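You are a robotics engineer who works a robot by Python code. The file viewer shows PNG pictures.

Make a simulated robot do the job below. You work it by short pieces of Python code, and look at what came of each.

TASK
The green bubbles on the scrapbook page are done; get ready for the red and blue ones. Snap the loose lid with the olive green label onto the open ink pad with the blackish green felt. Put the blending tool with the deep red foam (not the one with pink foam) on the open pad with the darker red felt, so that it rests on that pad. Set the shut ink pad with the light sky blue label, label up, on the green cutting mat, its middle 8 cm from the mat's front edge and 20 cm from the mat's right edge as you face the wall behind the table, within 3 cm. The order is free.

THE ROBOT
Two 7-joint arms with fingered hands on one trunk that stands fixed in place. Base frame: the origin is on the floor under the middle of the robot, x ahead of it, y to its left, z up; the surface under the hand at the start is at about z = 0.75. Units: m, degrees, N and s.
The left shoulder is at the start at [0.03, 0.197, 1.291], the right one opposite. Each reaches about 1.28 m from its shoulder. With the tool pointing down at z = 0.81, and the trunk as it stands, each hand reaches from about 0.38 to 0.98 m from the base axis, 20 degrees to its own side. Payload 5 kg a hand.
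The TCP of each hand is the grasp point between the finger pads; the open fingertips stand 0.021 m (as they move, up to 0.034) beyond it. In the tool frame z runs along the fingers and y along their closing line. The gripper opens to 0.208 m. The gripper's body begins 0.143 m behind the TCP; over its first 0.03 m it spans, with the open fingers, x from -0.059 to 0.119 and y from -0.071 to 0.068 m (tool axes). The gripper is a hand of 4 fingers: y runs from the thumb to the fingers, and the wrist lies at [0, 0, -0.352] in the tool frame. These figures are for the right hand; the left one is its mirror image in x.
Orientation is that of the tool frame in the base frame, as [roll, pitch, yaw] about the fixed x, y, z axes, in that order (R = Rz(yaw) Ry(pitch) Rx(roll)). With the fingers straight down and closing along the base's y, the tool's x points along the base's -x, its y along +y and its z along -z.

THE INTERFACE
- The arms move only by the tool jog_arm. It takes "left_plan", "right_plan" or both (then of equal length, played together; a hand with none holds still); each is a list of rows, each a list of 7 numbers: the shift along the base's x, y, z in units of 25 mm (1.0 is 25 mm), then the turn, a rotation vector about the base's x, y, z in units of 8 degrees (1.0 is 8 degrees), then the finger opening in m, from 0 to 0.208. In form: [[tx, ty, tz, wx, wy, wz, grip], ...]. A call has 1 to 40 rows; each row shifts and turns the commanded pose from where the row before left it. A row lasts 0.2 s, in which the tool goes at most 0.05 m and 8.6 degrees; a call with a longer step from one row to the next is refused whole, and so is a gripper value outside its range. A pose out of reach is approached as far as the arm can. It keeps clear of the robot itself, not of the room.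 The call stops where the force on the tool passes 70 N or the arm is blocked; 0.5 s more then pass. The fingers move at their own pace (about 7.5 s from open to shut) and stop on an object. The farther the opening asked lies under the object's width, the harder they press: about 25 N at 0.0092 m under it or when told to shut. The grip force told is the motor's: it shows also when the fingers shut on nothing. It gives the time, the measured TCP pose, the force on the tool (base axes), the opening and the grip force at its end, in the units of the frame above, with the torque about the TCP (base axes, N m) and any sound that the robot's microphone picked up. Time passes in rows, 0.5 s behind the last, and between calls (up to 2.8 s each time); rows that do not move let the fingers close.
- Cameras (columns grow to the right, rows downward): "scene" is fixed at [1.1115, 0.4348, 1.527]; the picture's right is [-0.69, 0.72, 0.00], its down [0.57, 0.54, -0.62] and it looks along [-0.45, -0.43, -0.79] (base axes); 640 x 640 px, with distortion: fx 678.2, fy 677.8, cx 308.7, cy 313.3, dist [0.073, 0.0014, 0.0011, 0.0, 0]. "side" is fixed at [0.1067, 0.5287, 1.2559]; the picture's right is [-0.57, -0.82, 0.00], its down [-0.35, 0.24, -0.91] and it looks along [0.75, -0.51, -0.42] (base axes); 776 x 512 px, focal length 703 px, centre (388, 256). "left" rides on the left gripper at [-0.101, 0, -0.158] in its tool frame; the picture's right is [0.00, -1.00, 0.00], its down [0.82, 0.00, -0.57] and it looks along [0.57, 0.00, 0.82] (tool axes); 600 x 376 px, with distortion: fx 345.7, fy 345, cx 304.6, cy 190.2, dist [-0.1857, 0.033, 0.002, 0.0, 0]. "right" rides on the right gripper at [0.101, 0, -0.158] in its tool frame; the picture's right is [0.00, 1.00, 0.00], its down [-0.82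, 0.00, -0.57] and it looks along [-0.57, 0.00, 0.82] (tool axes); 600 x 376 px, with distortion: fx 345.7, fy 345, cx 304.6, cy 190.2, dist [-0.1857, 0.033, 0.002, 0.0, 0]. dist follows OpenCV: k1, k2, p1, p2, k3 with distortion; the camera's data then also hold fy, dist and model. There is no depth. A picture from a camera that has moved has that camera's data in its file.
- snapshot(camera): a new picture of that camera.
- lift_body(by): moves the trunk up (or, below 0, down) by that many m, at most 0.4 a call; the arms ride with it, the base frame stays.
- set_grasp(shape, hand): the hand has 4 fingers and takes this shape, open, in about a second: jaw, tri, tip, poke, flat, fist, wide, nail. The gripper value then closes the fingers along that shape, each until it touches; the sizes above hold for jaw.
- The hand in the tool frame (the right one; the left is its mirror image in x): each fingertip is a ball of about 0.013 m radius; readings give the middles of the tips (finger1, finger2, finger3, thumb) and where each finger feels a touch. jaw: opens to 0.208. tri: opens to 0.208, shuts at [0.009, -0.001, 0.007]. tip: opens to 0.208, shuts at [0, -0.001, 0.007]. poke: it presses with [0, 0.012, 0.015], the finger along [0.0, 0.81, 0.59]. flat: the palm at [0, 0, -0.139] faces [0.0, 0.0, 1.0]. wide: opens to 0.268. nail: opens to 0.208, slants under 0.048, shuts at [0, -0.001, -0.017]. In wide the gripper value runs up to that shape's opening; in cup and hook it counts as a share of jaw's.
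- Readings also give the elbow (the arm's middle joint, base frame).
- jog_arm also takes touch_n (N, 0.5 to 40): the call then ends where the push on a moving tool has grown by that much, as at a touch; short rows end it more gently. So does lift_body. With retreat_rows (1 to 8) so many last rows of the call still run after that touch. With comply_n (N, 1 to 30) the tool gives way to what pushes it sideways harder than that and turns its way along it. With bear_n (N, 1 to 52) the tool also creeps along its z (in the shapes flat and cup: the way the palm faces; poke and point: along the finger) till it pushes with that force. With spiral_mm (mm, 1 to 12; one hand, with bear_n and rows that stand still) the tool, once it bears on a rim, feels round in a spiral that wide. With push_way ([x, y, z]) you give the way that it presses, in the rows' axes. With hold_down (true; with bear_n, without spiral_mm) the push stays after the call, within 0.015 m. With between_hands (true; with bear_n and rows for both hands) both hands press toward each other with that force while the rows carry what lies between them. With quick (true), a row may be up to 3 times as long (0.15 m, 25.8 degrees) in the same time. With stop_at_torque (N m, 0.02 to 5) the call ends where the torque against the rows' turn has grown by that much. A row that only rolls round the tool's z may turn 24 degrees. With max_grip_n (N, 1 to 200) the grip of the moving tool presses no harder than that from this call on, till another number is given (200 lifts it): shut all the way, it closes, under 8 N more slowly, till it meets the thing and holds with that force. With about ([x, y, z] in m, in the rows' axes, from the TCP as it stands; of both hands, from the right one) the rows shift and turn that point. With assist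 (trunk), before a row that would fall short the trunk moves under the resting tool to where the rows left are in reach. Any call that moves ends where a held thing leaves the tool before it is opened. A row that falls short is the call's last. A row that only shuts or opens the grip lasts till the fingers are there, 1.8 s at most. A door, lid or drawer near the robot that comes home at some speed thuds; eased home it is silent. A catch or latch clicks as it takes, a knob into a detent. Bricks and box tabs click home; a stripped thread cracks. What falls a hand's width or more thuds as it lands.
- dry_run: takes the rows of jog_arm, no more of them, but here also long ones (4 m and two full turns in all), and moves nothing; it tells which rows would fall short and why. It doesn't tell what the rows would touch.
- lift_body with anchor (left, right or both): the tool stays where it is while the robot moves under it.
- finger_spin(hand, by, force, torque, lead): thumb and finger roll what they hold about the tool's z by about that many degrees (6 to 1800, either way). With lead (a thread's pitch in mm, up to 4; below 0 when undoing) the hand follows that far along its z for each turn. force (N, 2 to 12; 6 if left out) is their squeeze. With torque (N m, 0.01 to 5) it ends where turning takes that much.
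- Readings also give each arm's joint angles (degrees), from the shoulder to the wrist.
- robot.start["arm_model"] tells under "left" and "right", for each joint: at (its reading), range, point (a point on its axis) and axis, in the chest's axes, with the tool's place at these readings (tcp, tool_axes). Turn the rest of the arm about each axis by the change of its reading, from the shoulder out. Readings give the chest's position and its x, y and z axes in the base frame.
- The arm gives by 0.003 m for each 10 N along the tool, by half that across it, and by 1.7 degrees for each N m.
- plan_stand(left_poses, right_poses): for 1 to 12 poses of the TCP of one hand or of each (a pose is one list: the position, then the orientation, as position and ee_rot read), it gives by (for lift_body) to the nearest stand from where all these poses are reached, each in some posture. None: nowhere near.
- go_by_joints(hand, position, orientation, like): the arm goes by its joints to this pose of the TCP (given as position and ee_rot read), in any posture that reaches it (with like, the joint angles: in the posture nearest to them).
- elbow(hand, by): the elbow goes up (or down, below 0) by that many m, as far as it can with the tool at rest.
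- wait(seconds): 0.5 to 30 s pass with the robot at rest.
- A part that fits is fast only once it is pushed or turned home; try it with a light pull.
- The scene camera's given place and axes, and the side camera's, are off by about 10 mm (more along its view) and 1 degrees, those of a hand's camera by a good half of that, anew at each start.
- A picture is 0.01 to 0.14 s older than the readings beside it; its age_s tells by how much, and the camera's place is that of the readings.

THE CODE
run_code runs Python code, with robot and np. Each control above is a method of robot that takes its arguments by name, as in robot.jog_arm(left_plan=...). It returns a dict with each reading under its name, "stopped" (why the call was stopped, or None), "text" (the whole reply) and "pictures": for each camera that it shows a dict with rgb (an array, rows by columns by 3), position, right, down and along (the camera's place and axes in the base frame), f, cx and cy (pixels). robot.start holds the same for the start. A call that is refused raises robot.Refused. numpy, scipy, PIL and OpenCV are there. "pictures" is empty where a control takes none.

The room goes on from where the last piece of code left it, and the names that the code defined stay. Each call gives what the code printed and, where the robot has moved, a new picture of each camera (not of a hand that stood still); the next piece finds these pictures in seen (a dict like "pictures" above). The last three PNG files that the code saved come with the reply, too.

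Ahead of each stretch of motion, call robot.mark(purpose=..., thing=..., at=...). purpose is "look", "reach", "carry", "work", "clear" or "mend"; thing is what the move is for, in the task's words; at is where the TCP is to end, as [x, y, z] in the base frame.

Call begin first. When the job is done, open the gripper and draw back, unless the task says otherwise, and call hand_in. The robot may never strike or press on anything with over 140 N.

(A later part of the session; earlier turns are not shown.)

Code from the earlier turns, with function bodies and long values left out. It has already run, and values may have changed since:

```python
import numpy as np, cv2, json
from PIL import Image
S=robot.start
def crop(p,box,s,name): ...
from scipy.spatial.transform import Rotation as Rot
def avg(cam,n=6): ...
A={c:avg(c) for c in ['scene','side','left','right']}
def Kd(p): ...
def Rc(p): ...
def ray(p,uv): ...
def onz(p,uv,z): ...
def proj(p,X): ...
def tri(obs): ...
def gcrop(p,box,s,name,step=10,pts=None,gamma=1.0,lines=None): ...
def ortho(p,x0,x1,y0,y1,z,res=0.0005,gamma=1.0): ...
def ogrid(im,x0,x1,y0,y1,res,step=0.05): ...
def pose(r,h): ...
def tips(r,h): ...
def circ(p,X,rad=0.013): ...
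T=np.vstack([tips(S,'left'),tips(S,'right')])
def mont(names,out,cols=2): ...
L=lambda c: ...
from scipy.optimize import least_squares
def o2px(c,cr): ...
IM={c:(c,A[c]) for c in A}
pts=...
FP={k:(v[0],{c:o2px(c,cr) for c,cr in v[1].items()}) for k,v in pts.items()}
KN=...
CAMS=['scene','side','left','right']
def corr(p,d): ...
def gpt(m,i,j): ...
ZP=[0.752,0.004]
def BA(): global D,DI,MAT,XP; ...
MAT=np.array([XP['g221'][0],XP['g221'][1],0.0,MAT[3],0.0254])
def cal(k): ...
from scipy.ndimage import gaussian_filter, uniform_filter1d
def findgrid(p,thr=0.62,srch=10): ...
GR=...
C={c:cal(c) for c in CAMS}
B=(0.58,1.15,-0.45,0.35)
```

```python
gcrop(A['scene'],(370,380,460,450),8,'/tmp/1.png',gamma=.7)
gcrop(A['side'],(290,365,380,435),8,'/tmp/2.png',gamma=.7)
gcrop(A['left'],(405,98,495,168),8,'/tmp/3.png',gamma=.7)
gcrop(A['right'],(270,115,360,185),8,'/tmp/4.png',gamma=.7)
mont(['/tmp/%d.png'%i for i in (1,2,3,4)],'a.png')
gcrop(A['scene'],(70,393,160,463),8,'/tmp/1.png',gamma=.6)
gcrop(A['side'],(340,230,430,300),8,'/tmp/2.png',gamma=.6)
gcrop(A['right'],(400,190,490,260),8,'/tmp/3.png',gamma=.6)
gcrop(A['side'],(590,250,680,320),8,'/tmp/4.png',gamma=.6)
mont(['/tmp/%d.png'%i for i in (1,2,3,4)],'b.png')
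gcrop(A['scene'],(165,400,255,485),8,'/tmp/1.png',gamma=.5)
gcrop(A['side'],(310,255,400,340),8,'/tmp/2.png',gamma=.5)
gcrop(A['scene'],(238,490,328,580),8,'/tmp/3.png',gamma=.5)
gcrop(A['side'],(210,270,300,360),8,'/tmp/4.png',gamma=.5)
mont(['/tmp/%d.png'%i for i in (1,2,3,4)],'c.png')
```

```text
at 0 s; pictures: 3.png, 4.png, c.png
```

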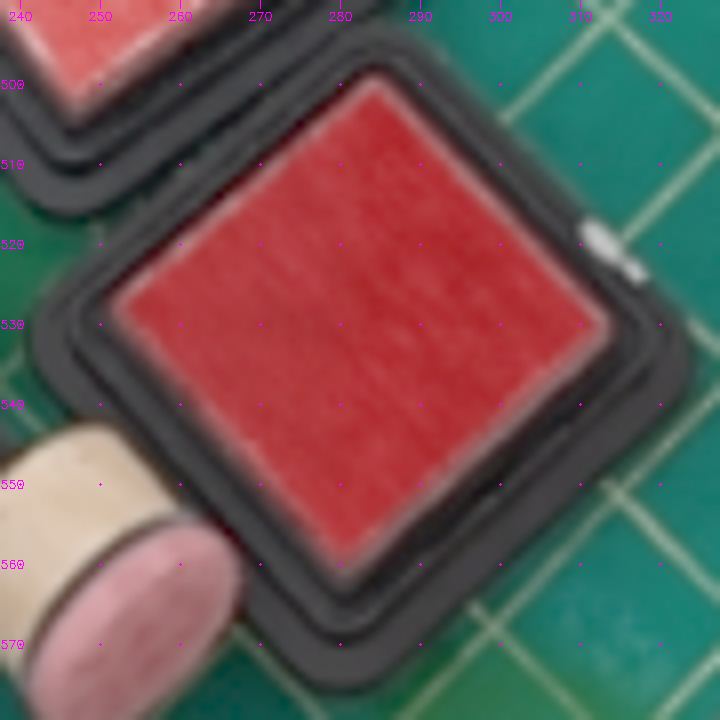

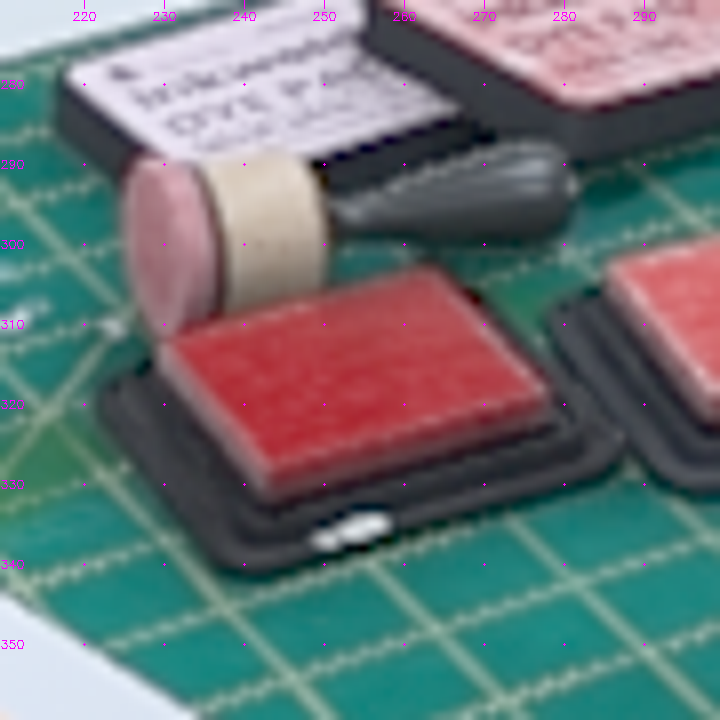

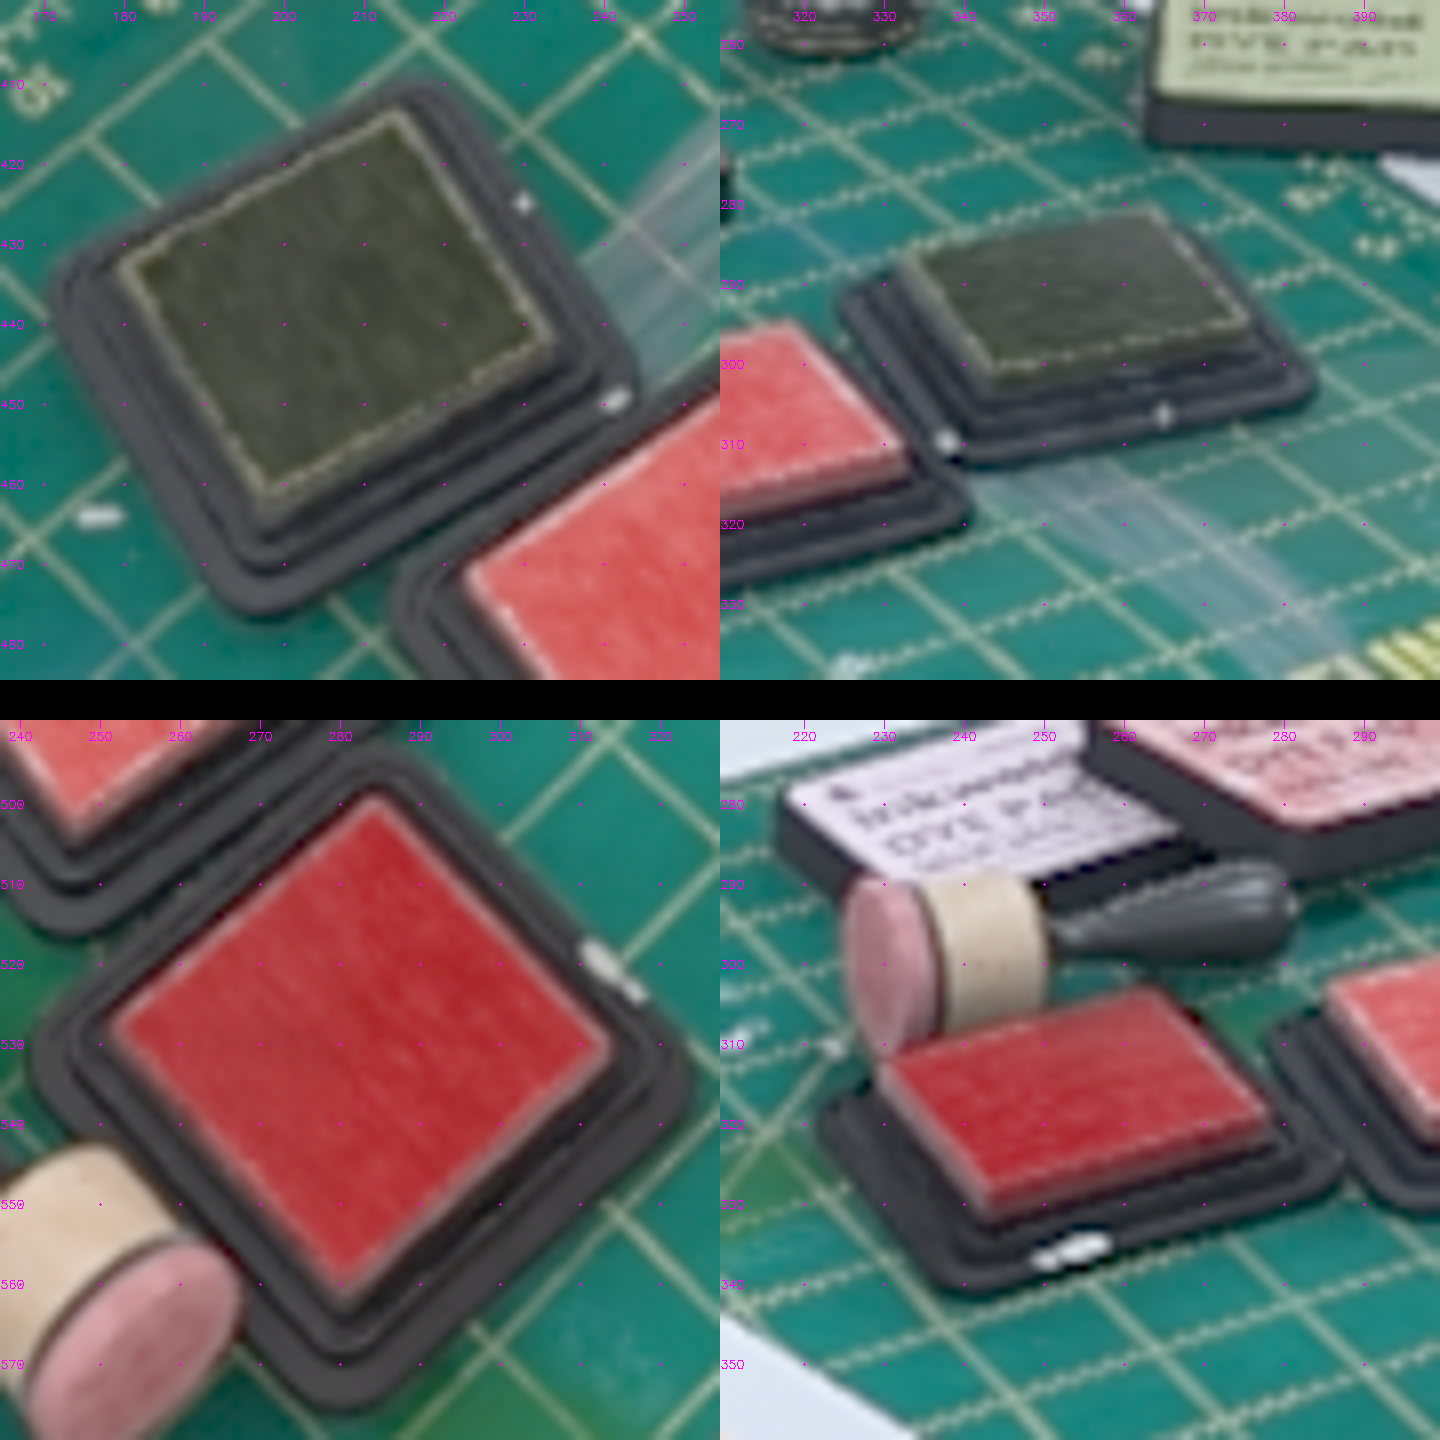

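View /workdir/runs/start0/a.png

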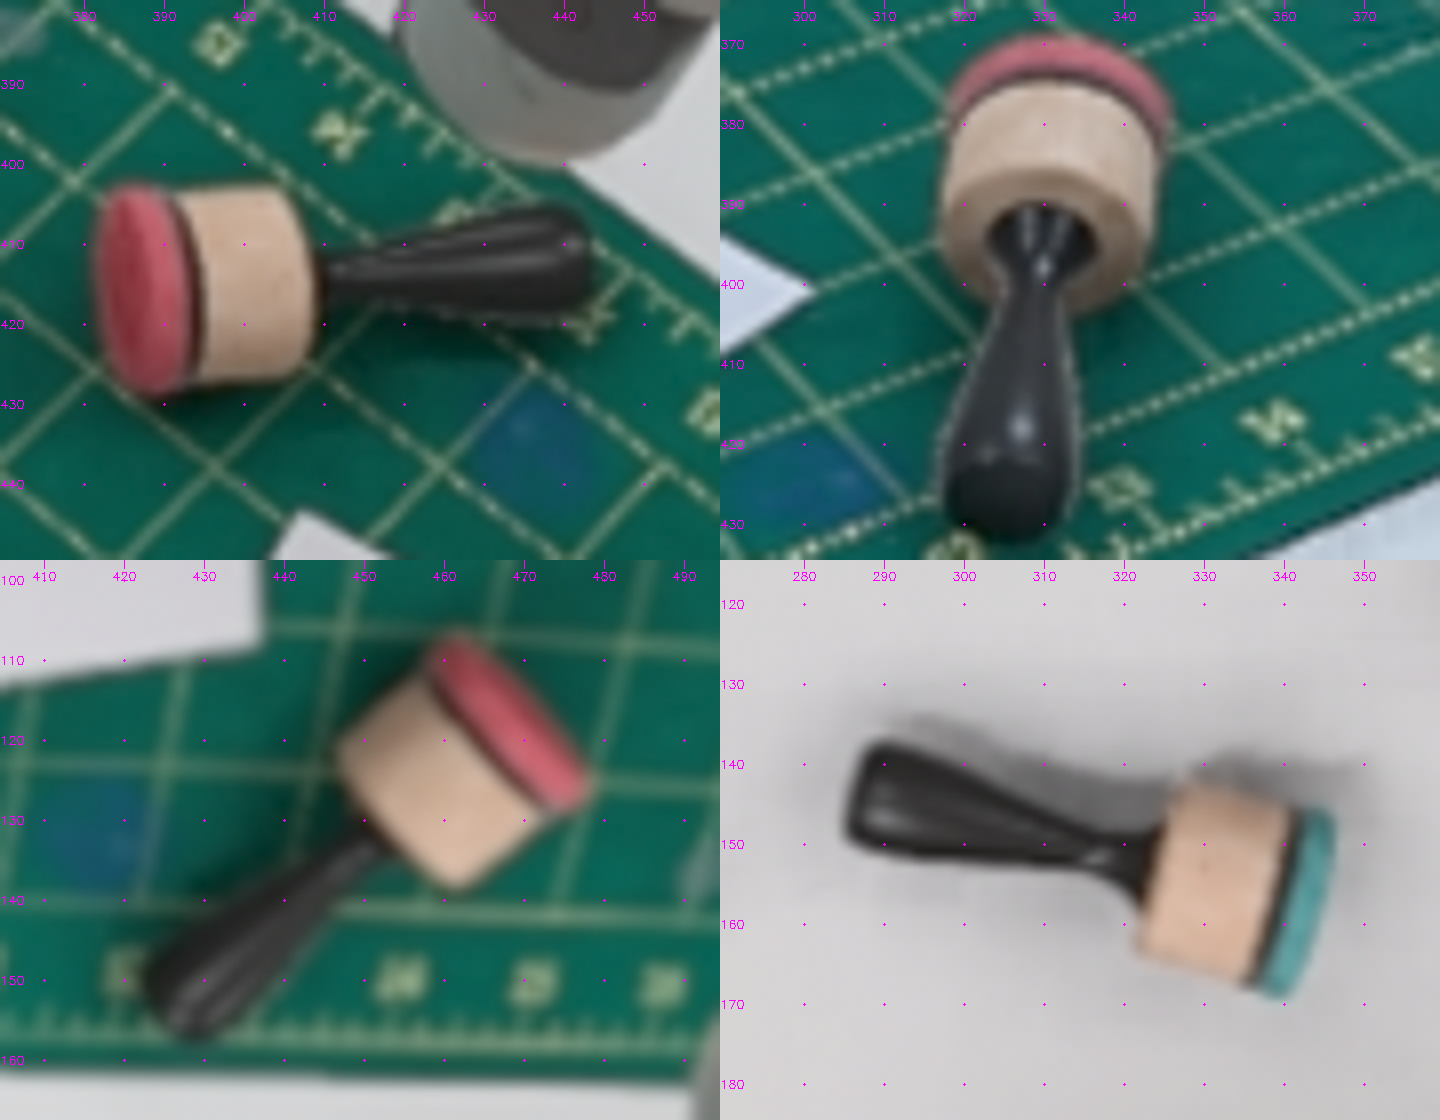

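View /workdir/runs/start0/b.png

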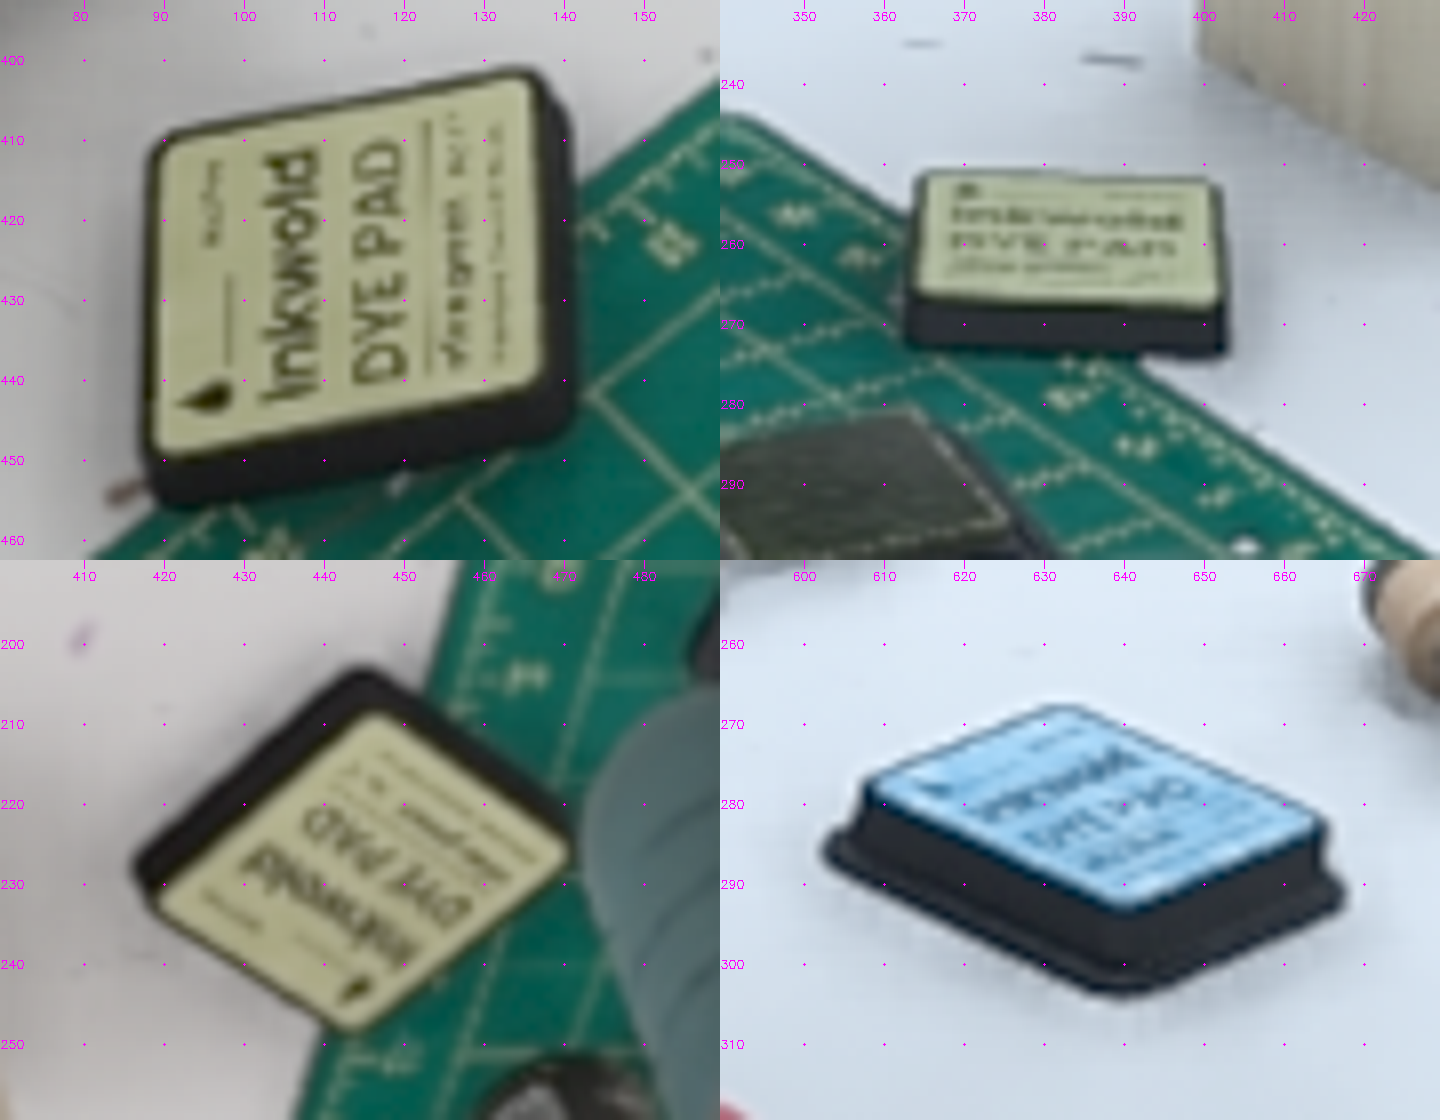

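```python
def sq(c,rv,w): 
    return c+Rot.from_euler('xyz',rv).apply(np.array([[1,1,0],[1,-1,0],[-1,-1,0],[-1,1,0]])*w/2)
def fitsq(obs,level=False):
    X=np.array([tri([(p,o[k]) for p,o in obs])[0] for k in range(4)])
    f=lambda x:np.concatenate([(proj(p,sq(x[:3],x[3:6],x[6]))-np.array(o)).ravel() for p,o in obs]+[x[3:5]*(1000 if level else 0.1)])
    e=X[0]-X[3]
    s=least_squares(f,np.r_[X.mean(0),0,0,np.arctan2(e[1],e[0]),0.06],x_scale=.01)
    print('c',s.x[:3].round(4),'rpy',np.degrees(s.x[3:6]).round(1),'w',s.x[6].round(4),'rms',np.sqrt(np.mean(s.fun**2)).round(2)); return s.x
OL=dict(scene=[(88.4,450.0),(89.8,409.9),(136.0,401.8),(137.6,440.0)],side=[(365.5,251.2),(400.8,252.3),(401.6,267.7),(364.0,266.3)],right=[(444.0,249.0),(418.2,232.3),(446.0,207.4),(471.4,225.6)])
OG=dict(scene=[(197.6,462.0),(179.4,432.4),(214.3,413.2),(233.2,441.3)],side=[(332.6,286.4),(363.4,280.3),(375.6,294.4),(343.6,301.0)])
ORd=dict(scene=[(280.3,560.6),(251.0,528.0),(284.2,498.6),(314.0,530.0)],side=[(229.2,312.0),(263.4,302.5),(278.0,318.3),(243.2,328.8)])
LID=fitsq([(C[c],o) for c,o in OL.items()]); GP=fitsq([(C[c],o) for c,o in OG.items()],True); RP=fitsq([(C[c],o) for c,o in ORd.items()],True)
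he,e=tri([(C['scene'],(441.8,412)),(C['side'],(305,426)),(C['left'],(427.5,152.5))]);print(he,e)
fe,e=tri([(C['scene'],(386,415.8)),(C['side'],(332,380.5)),(C['left'],(468.5,117))]);print(fe,e)
ax=(fe-he);print(np.linalg.norm(ax));ax/=np.linalg.norm(ax);print(ax,np.degrees(np.arctan2(ax[1],ax[0])),np.degrees(np.arcsin(ax[2])))
PROF=[(0,.017),(.006,.017),(.009,.016),(.027,.0155),(.028,.008),(.037,.0042),(.055,.0075),(.075,.0098),(.083,.008)]
def toolrings(p,fe,ax):
    a=np.cross(ax,[0.01,0.3,1]);a/=np.linalg.norm(a);b=np.cross(ax,a);t=np.linspace(0,2*np.pi,40)
    return [proj(p,fe-s*ax+r*(np.outer(np.cos(t),a)+np.outer(np.sin(t),b))) for s,r in PROF]
def rsq(c,rv,w,r,dz=0):
    P=[]
    for k,(sx,sy) in enumerate([(1,1),(-1,1),(-1,-1),(1,-1)]):
        for t in np.linspace(0,np.pi/2,6)+k*np.pi/2: P.append([sx*(w/2-r)+r*np.cos(t),sy*(w/2-r)+r*np.sin(t),dz])
    P.append(P[0]); return c+Rot.from_euler('xyz',rv).apply(np.array(P))
def multi(items,out,cols=2):
    ns=[]
    for k,(p,box,s,kw) in enumerate(items):
        n='/tmp/%d.bmp'%k; gcrop(p,box,s,n,**kw); ns.append(n)
    mont(ns,out,cols)
multi([(C[c],b,8,dict(gamma=.7,lines=toolrings(C[c],fe,ax))) for c,b in [('scene',(370,380,460,450)),('side',(290,365,380,435)),('left',(405,98,495,168))]],'a.png')
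ll=lambda p:[proj(p,rsq(LID[:3],LID[3:6],.066,.005)),proj(p,rsq(LID[:3],LID[3:6],.068,.005,-.012))]
gl=lambda p:[proj(p,rsq(GP[:3],GP[3:6],GP[6],.001)),proj(p,rsq(GP[:3],GP[3:6],.076,.007,MAT[3]-GP[2])),proj(p,rsq(GP[:3],GP[3:6],.064,.005,-.007))]
multi([(C[c],b,8,dict(gamma=.6,lines=ll(C[c]))) for c,b in [('scene',(70,393,160,463)),('side',(340,230,430,300)),('right',(400,190,490,260))]]+[(C[c],b,8,dict(gamma=.5,lines=gl(C[c]))) for c,b in [('scene',(165,408,255,478)),('side',(310,260,400,330))]],'b.png')
```

```text
c [ 0.9544 -0.0577  0.7642] rpy [  2.7   0.9 -34.3] w 0.0599 rms 0.26
c [0.8843 0.0428 0.7677] rpy [ -0.    0.  -11.8] w 0.0497 rms 0.16
c [0.9001 0.1966 0.7679] rpy [-0.  -0.  -2.7] w 0.0511 rms 0.2
[0.65162788 0.23996493 0.77014599] [array([2.2, 3.9]), array([ 9.4, -6.5]), array([-5., -1.])]
[0.70351495 0.18708263 0.76975605] [array([0.3, 0.2]), array([0. , 0.1]), array([0.4, 0. ])]
0.07408749909676508
[ 0.7003485  -0.71378167 -0.00526317] -45.54425022886078 -0.30155890402216906
at 0 s; pictures: a.png, b.png
```

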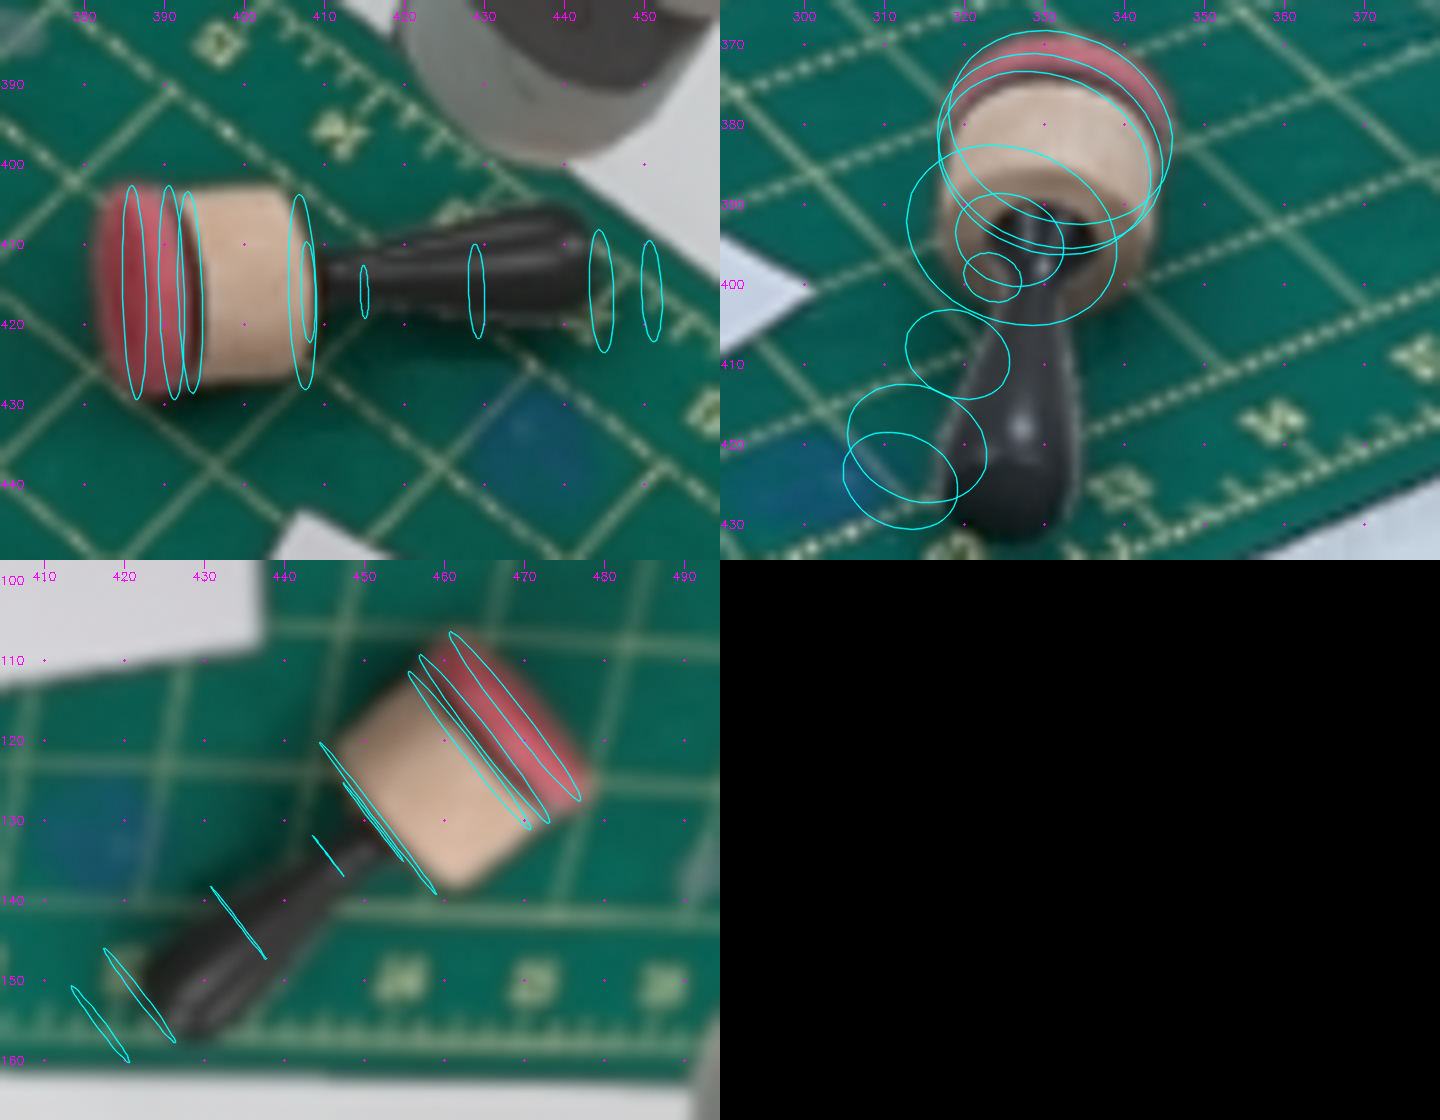

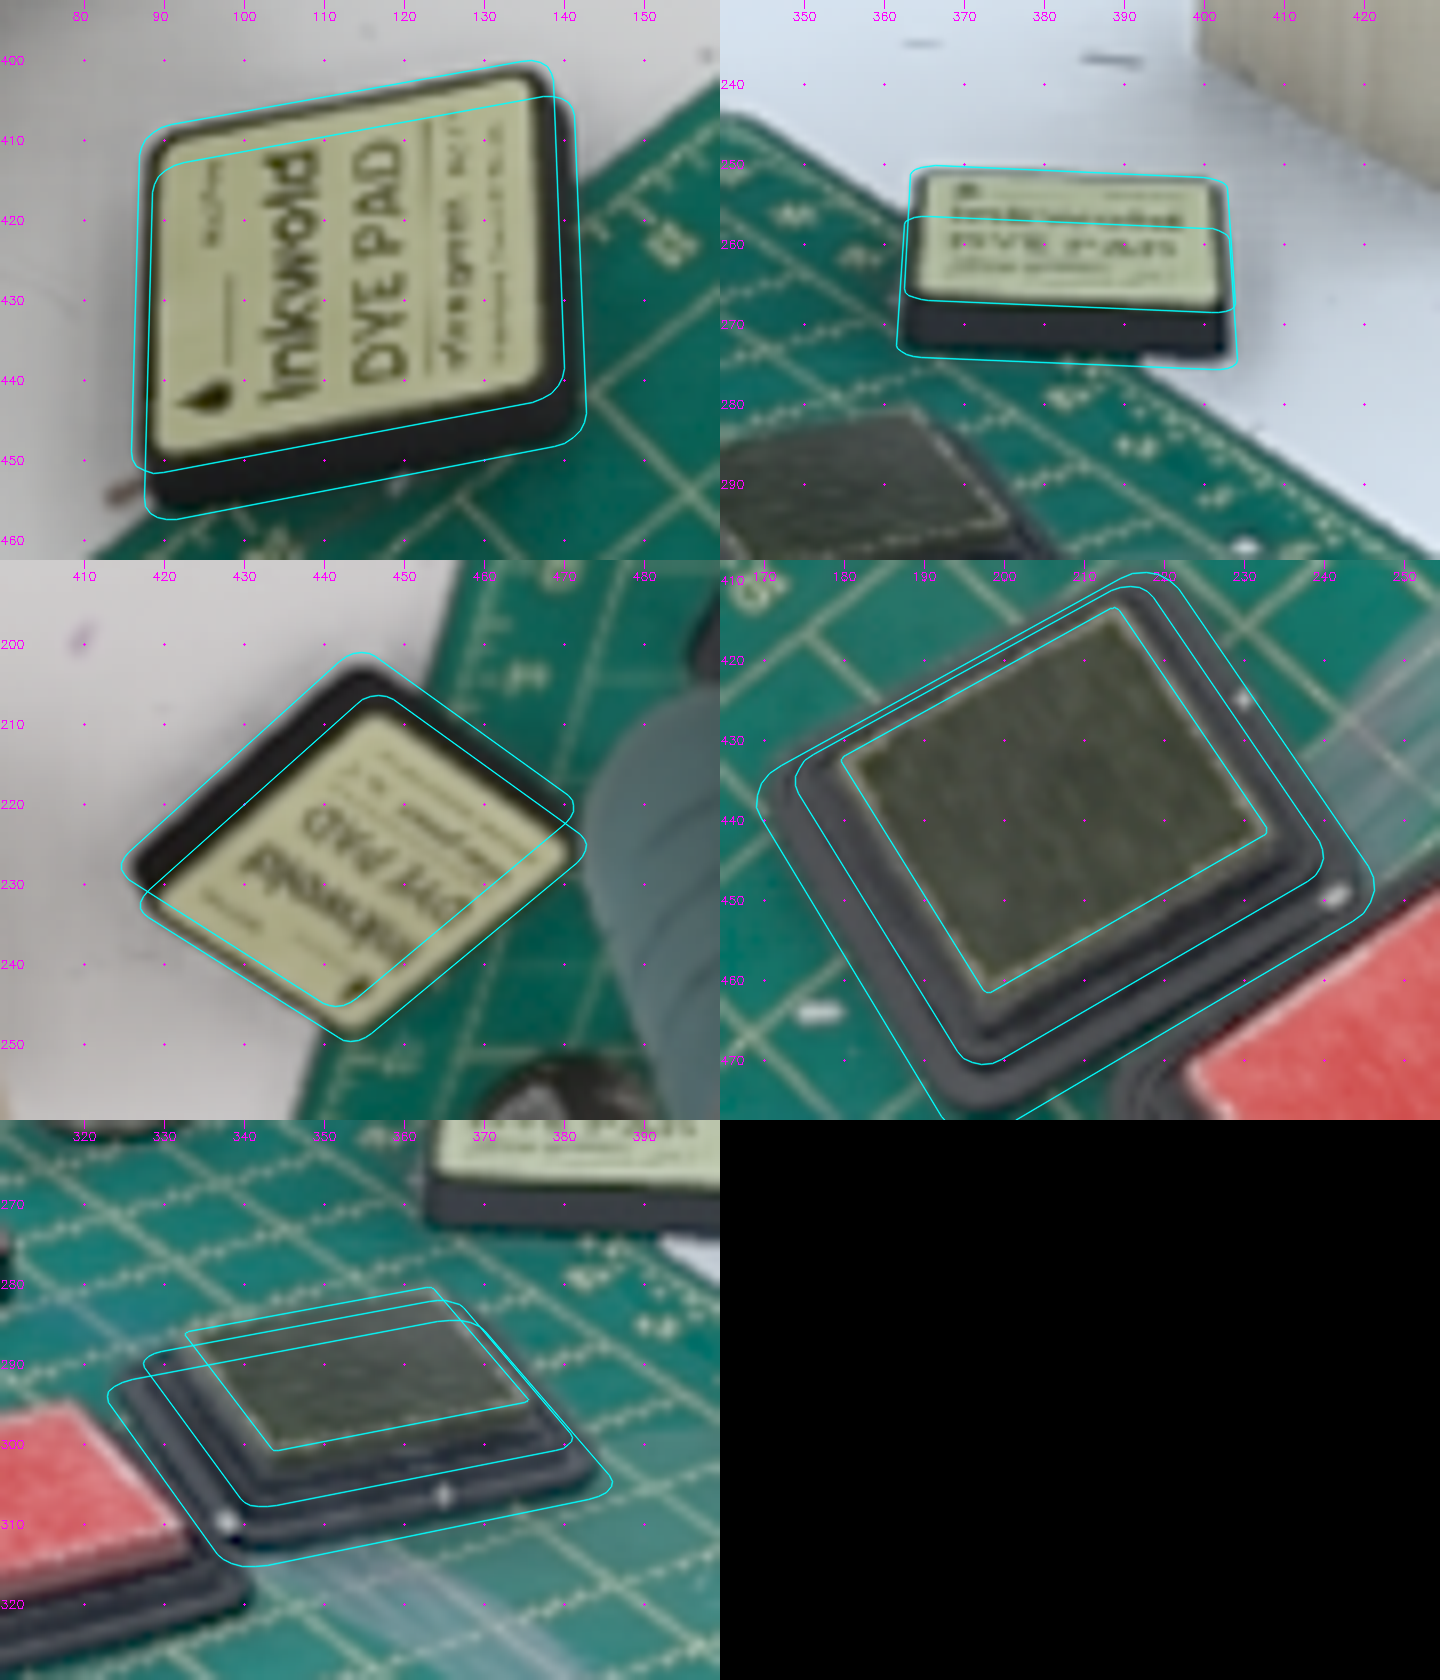

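```python
he,e=tri([(C['scene'],(441.8,412)),(C['side'],(325,426)),(C['left'],(427.5,152.5))]);print(he,e)
ax=(fe-he);print(np.linalg.norm(ax));ax/=np.linalg.norm(ax);print(ax,np.degrees(np.arctan2(ax[1],ax[0])),np.degrees(np.arcsin(ax[2])))
PROF=[(0,.0165),(.005,.0165),(.008,.0155),(.025,.015),(.026,.008),(.035,.004),(.055,.0075),(.069,.0095),(.076,.0075)]
multi([(C[c],b,8,dict(gamma=.7,lines=toolrings(C[c],fe,ax))) for c,b in [('scene',(370,380,460,450)),('side',(290,365,380,435)),('left',(405,98,495,168))]],'a.png')
g=fe-0.062*ax
robot.mark(purpose='reach',thing='blending tool with the deep red foam',at=g.round(3).tolist())
r=robot.set_grasp(shape='tip',hand='left'); print(r['text'])
```

```text
[0.64497056 0.23089846 0.76198668] [array([-1.3, -0.2]), array([-0. , -0.3]), array([-1.2,  0.6])]
0.07353662587288147
[ 0.79612554 -0.59583684  0.10565313] -36.8119424362792 6.06479727284795
time: 0.9
left_position: [0.7669, 0.3952, 1.0103]
left_ee_rot: [-180.0, -0.1, 180.0]
left_contact_force: [0.2, -0.2, 0.8]
left_wrist_torque: [0.03, -0.02, 0.02]
left_gripper_width: 0.2079
left_finger_force: 0.0
left_shape: tip
left_fingertips: [[-0.0368, 0.163, -0.0184], [-0.0003, 0.1176, 0.0081], [0.037, 0.163, -0.0186], [0.0, -0.1203, 0.0063]]
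left_joint angles: [6.3, 41.7, -9.6, 79.7, -16.1, 55.2, 85.5]
left_elbow: [0.3771, 0.3514, 1.5842]
right_position: [0.7021, -0.2727, 1.016]
right_ee_rot: [180.0, 0.0, 179.9]
right_contact_force: [-0.1, 0.6, 0.6]
right_wrist_torque: [0.0, -0.02, -0.02]
right_gripper_width: 0.2077
right_finger_force: 0.1
right_shape: jaw
right_fingertips: [[0.0371, 0.115, 0.009], [-0.0003, 0.116, 0.0088], [-0.0371, 0.1163, 0.0094], [0.0002, -0.1196, 0.0061]]
right_joint angles: [-3.6, 35.6, -10.1, 96.9, -19.3, 47.8, -81.6]
right_elbow: [0.3409, -0.3127, 1.6396]
trunk travel left (down, up): [-0.144, 0.346]
chest position: [0.0057, 0.0003, 1.2897]
chest axes: [[1.0, 0.0, -0.0045], [0.0, 1.0, -0.0004], [0.0045, 0.0004, 1.0]]
at 1 s; pictures: scene, side, a.png
```

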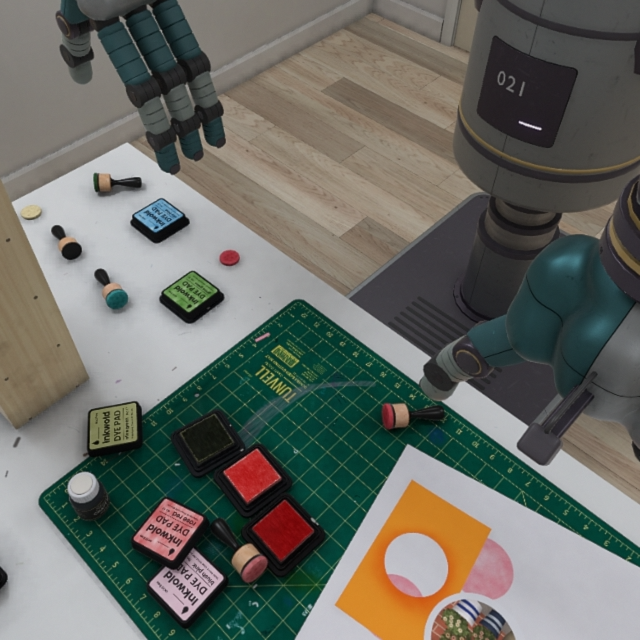

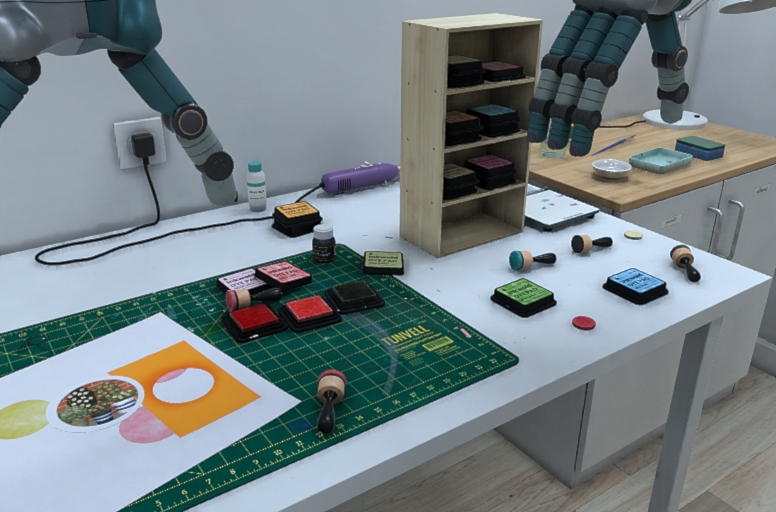

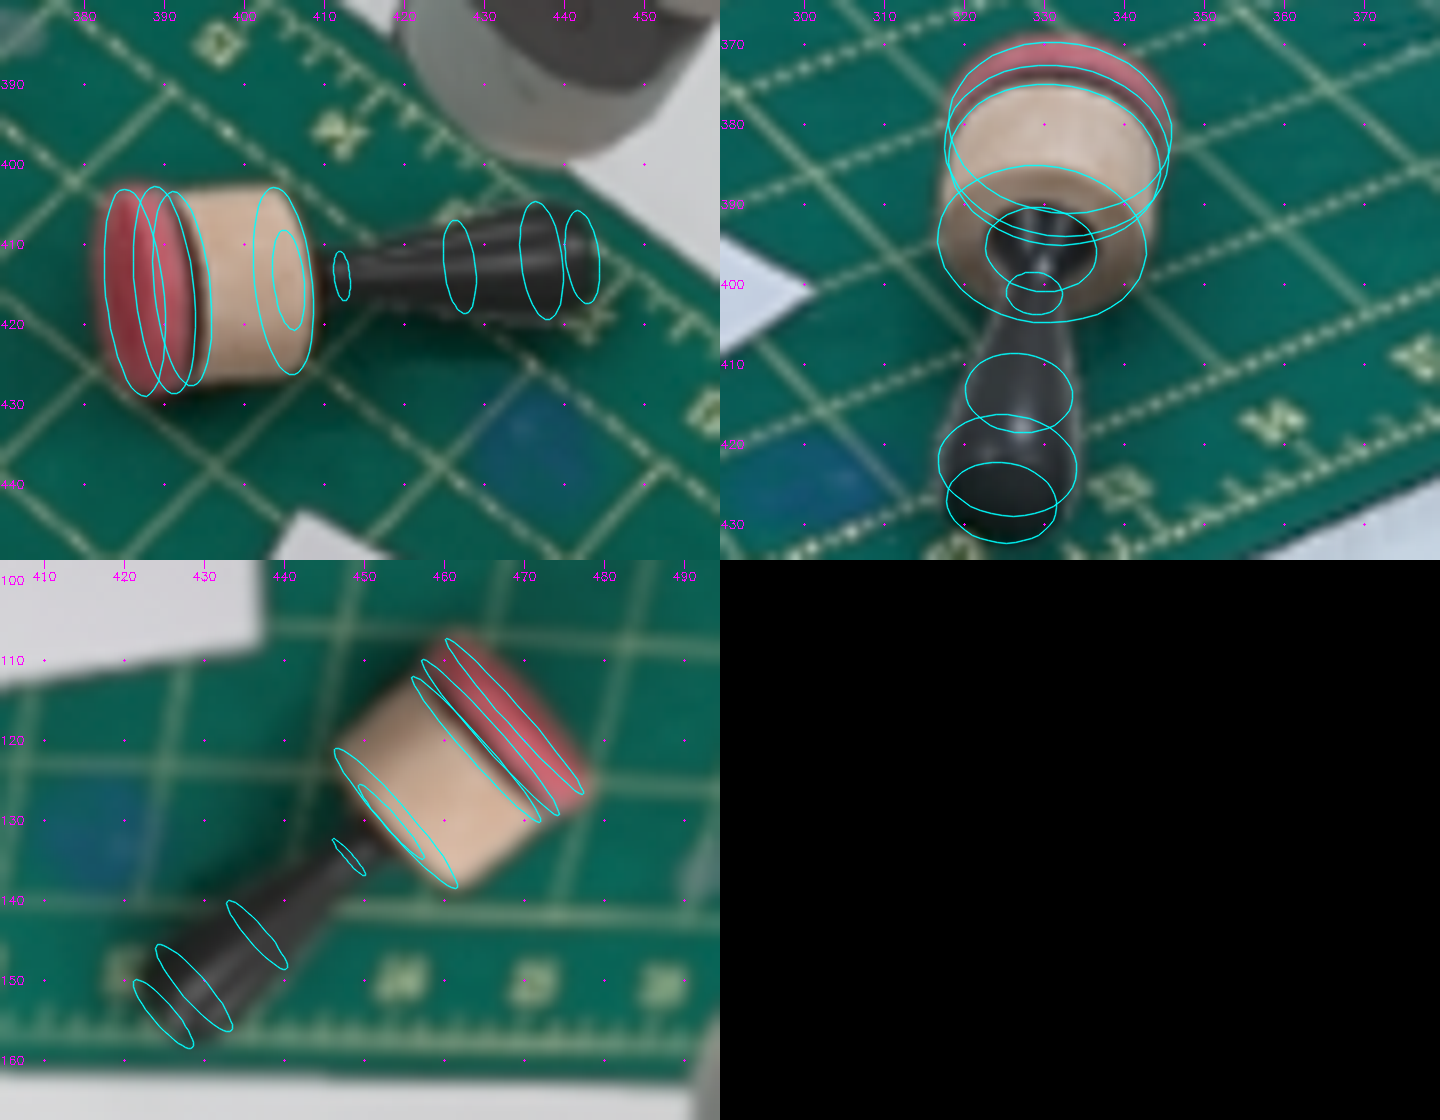

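```python
from scipy.spatial.transform import Slerp
last=r
R0=np.diag([-1.,1,-1])
def Rz(d): return Rot.from_euler('z',d,degrees=True).as_matrix()
def Ry(d): return Rot.from_euler('y',d,degrees=True).as_matrix()
def Rx(d): return Rot.from_euler('x',d,degrees=True).as_matrix()
def eul(R): return Rot.from_matrix(R).as_euler('xyz',degrees=True).round(2).tolist()
def path(start,wps,grip,v=0.035,w=7.5,smooth=0.03,nmin=1):
    # start,(p,R) waypoints -> rows on a rounded, eased path
    W=[start]+list(wps); P=[];Q=[]
    for (p0,Ra),(p1,Rb) in zip(W[:-1],W[1:]):
        c=max(np.linalg.norm(np.array(p1)-p0)/v,np.degrees(Rot.from_matrix(Rb@Ra.T).magnitude())/w,0.05); t=np.linspace(0,1,int(c*40)+2)[:-1]
        P+=list(np.array(p0)+np.outer(t,np.array(p1)-p0)); Q+=list(Slerp([0,1],Rot.from_matrix([Ra,Rb]))(t).as_quat())
    P.append(np.array(W[-1][0],float));Q.append(Rot.from_matrix(W[-1][1]).as_quat());P=np.array(P);Q=np.array(Q)
    for i in range(1,len(Q)):
        if Q[i]@Q[i-1]<0:Q[i]*=-1
    X=np.c_[P,Q];k=int(smooth/v*40);N=len(X)
    X=np.array([X[i-min(k,i,N-1-i):i+min(k,i,N-1-i)+1].mean(0) for i in range(N)])
    n=max(nmin,int(np.ceil(N/40))+(1 if N>80 else 0)); sp=np.ones(n)
    if n>=4: sp[0]=sp[-1]=.5
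    s=np.r_[0,np.cumsum(sp)]/sp.sum()*(N-1); Y=np.array([np.interp(s,np.arange(N),X[:,j]) for j in range(7)]).T
    Rs=Rot.from_quat(Y[:,3:])
    return [[*map(float,(Y[i+1,:3]-Y[i,:3])/.025),*map(float,np.degrees((Rs[i+1]*Rs[i].inv()).as_rotvec())/8),float(grip)] for i in range(n)]
def show(r,h):
    print('t',r['time'],'stopped',r['stopped'])
    for l in r['text'].split('\n'):
        if l.startswith(h) or not l.startswith(('left','right','time','chest axes','trunk')): print(' ',l)
def go(h,wps,grip,v=0.035,w=7.5,smooth=0.03,nmin=1,extra=0,quiet=False,**kw):
    global last
    rows=path(pose(last,h),wps,grip,v,w,smooth,nmin)+[[0]*6+[grip]]*extra
    last=robot.jog_arm(**{h+'_plan':rows},**kw)
    if not quiet: print(len(rows),'rows; aim',np.round(wps[-1][0],4),eul(wps[-1][1])); show(last,h)
    return last
yawT=np.degrees(np.arctan2(ax[1],ax[0]))
Rg=Rz(yawT)@Rx(4.5)@Ry(-44)@R0
tipoff=np.array([0,-0.001,0.007])
g=fe-0.063*ax
pg=np.array([g[0],g[1],MAT[3]+0.0165])-Rg@tipoff
print('grasp',g,pg,Rg.round(2))
for q in [[0,-.025,.006],[0,.022,.008],[.037,.163,-.0185],[.06,0,-.143]]: print((pg+Rg@q).round(4))
rv=np.cross(ax,[0,0,-1]); Rup=Rot.from_rotvec(rv/np.linalg.norm(rv)*np.arccos(-ax[2])).as_matrix()
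foam_t=Rg.T@(fe-pg)
for yw in [-130,-110,-90,90,110,130]:
    dy=yw-yawT; Rp=Rz(dy)@Rup@Rg; pp=RP[:3]-Rp@foam_t
    Rm=Rz(dy/2)@Rot.from_rotvec(Rot.from_matrix(Rup).as_rotvec()/2).as_matrix()@Rg
    rows=path(pose(last,'left'),[(pg+[0,0,.05],Rg),(pg,Rg),(pg+[0,0,.06],Rg),((pg+pp)/2+[0,0,.1],Rm),(pp+[0,0,.04],Rp),(pp,Rp)],.03,v=.06,w=12,smooth=0)
    d=robot.dry_run(left_plan=rows); print(yw,len(rows),pp.round(3),(pp-.352*Rp[:,2]).round(3),d['text'])
```

```text
grasp [0.65335904 0.22462035 0.76309991] [0.64982662 0.22801582 0.77419975] [[-0.54  0.6   0.59]
 [ 0.47  0.8  -0.37]
 [-0.69  0.08 -0.72]]
[0.6384 0.2058 0.7679]
[0.6677 0.2426 0.7702]
[0.7162 0.3825 0.7746]
[0.5329 0.3096 0.8352]
-130 20 [0.893 0.187 0.835] [ 0.7   -0.012  1.051] every row is in reach
left fingertips at the last pose, as now bent (base frame): [[0.982, 0.046, 0.817], [0.98, 0.109, 0.83], [1.015, 0.078, 0.875], [0.81, 0.274, 0.833]]
-110 19 [0.897 0.186 0.835] [ 0.783 -0.068  1.051] every row is in reach
left fingertips at the last pose, as now bent (base frame): [[1.028, 0.084, 0.817], [1.004, 0.142, 0.83], [1.047, 0.125, 0.875], [0.788, 0.239, 0.833]]
-90 18 [0.901 0.185 0.835] [ 0.881 -0.092  1.051] left hand would fall short: row 18 (row 18: the arm is stretched; short by 0.013 m and 0.0 degrees; the last pose is in reach with the trunk moved by -0.05 m; with assist the robot looks for a place from which the rows are in reach)
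left fingertips at the last pose, as now bent (base frame): [[1.059, 0.134, 0.816], [1.016, 0.181, 0.83], [1.063, 0.18, 0.875], [0.78, 0.198, 0.833]]
90 22 [0.899 0.208 0.835] [0.919 0.485 1.051] left hand would fall short: row 19, 20, 21, 22 (row 19: the arm is stretched; short by 0.008 m and 4.0 degrees; no clear posture reaches the last pose from here; it does with the tool turned by [-2.0, -18.0, 24.0] degrees about the base axes; with assist the robot looks for a place from which the rows are in reach)
left fingertips at the last pose, as now bent (base frame): [[0.739, 0.257, 0.817], [0.781, 0.21, 0.831], [0.735, 0.211, 0.876], [1.017, 0.193, 0.834]]
110 23 [0.896 0.207 0.835] [0.82  0.474 1.051] every row is in reach
left fingertips at the last pose, as now bent (base frame): [[0.728, 0.199, 0.817], [0.783, 0.17, 0.83], [0.739, 0.155, 0.875], [1.011, 0.235, 0.834]]
130 25 [0.892 0.205 0.835] [0.729 0.43  1.051] every row is in reach
left fingertips at the last pose, as now bent (base frame): [[0.736, 0.14, 0.816], [0.799, 0.132, 0.83], [0.763, 0.103, 0.875], [0.991, 0.271, 0.833]]
at 1 s; pictures: scene, side
```

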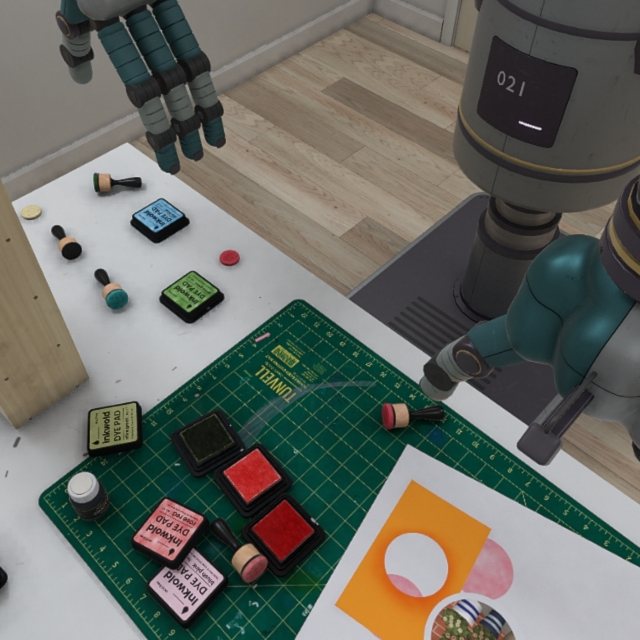

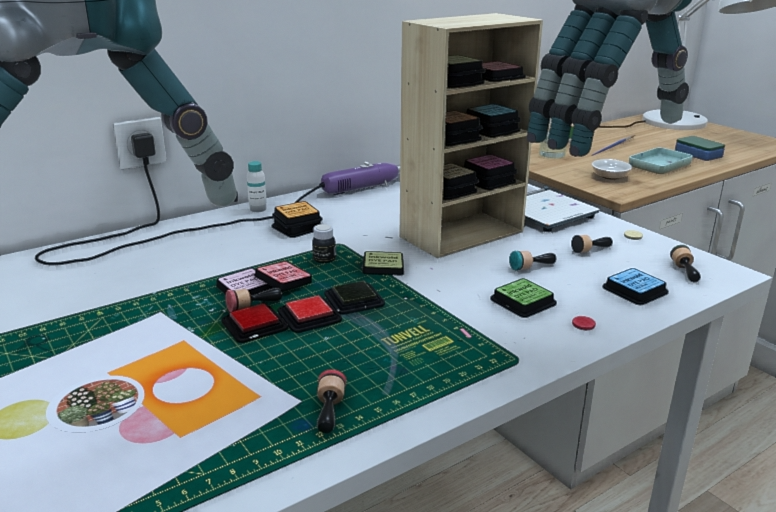

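```python
robot.mark(purpose='reach',thing='blending tool with the deep red foam',at=pg.round(3).tolist())
r=go('left',[(pg+[0,0,.09],Rg),(pg+[0,0,.035],Rg)],0.042,nmin=24)
def addim(k,cam,n=4):
    IM[k]=(cam,avg(cam,n)); return cal(k)
def now(cam,n=4): return corr(avg(cam,n),D[cam])
pl=addim('l1','left'); ps=now('scene'); pd=now('side')
Tl=tips(last,'left')
def ov(p,T): return [circ(p,X,.015 if k==3 else .013) for k,X in enumerate(T)]
def boxat(p,X,w,h):
    u,v=proj(p,X)[0]; return (int(u-w/2),int(v-h/2),int(u-w/2)+w,int(v-h/2)+h)
gcrop(pl,(0,0,600,376),2.4,'a.png',step=50,lines=ov(pl,Tl)+toolrings(pl,fe,ax),gamma=.7)
multi([(p,boxat(p,Tl[[1,3]].mean(0),140,140),5,dict(gamma=.7,lines=ov(p,Tl))) for p in (ps,pd)],'b.png')
```

```text
24 rows; aim [0.6498 0.228  0.8092] [173.76, 43.83, 138.86]
t 6.9 stopped None
  left_position: [0.6481, 0.228, 0.812]
  left_ee_rot: [174.1, 43.9, 139.2]
  left_contact_force: [0.3, -0.2, 0.2]
  left_wrist_torque: [-0.02, 0.02, -0.01]
  left_gripper_width: 0.0419
  left_finger_force: 0.0
  left_shape: tip
  left_fingertips: [[-0.0366, 0.164, -0.0205], [-0.0003, 0.0339, 0.0092], [0.0365, 0.1644, -0.0191], [0.0006, -0.0368, 0.0058]]
  left_joint angles: [36.2, 49.3, 7.5, 126.6, -39.2, -30.0, 52.2]
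  left_elbow: [0.3446, 0.5058, 1.4756]
  left joints allow a turn about the tool's z of: [310.0, -270.0]
  chest position: [0.005, 0.0005, 1.289]
at 7 s; pictures: scene, left, side, a.png, b.png
```

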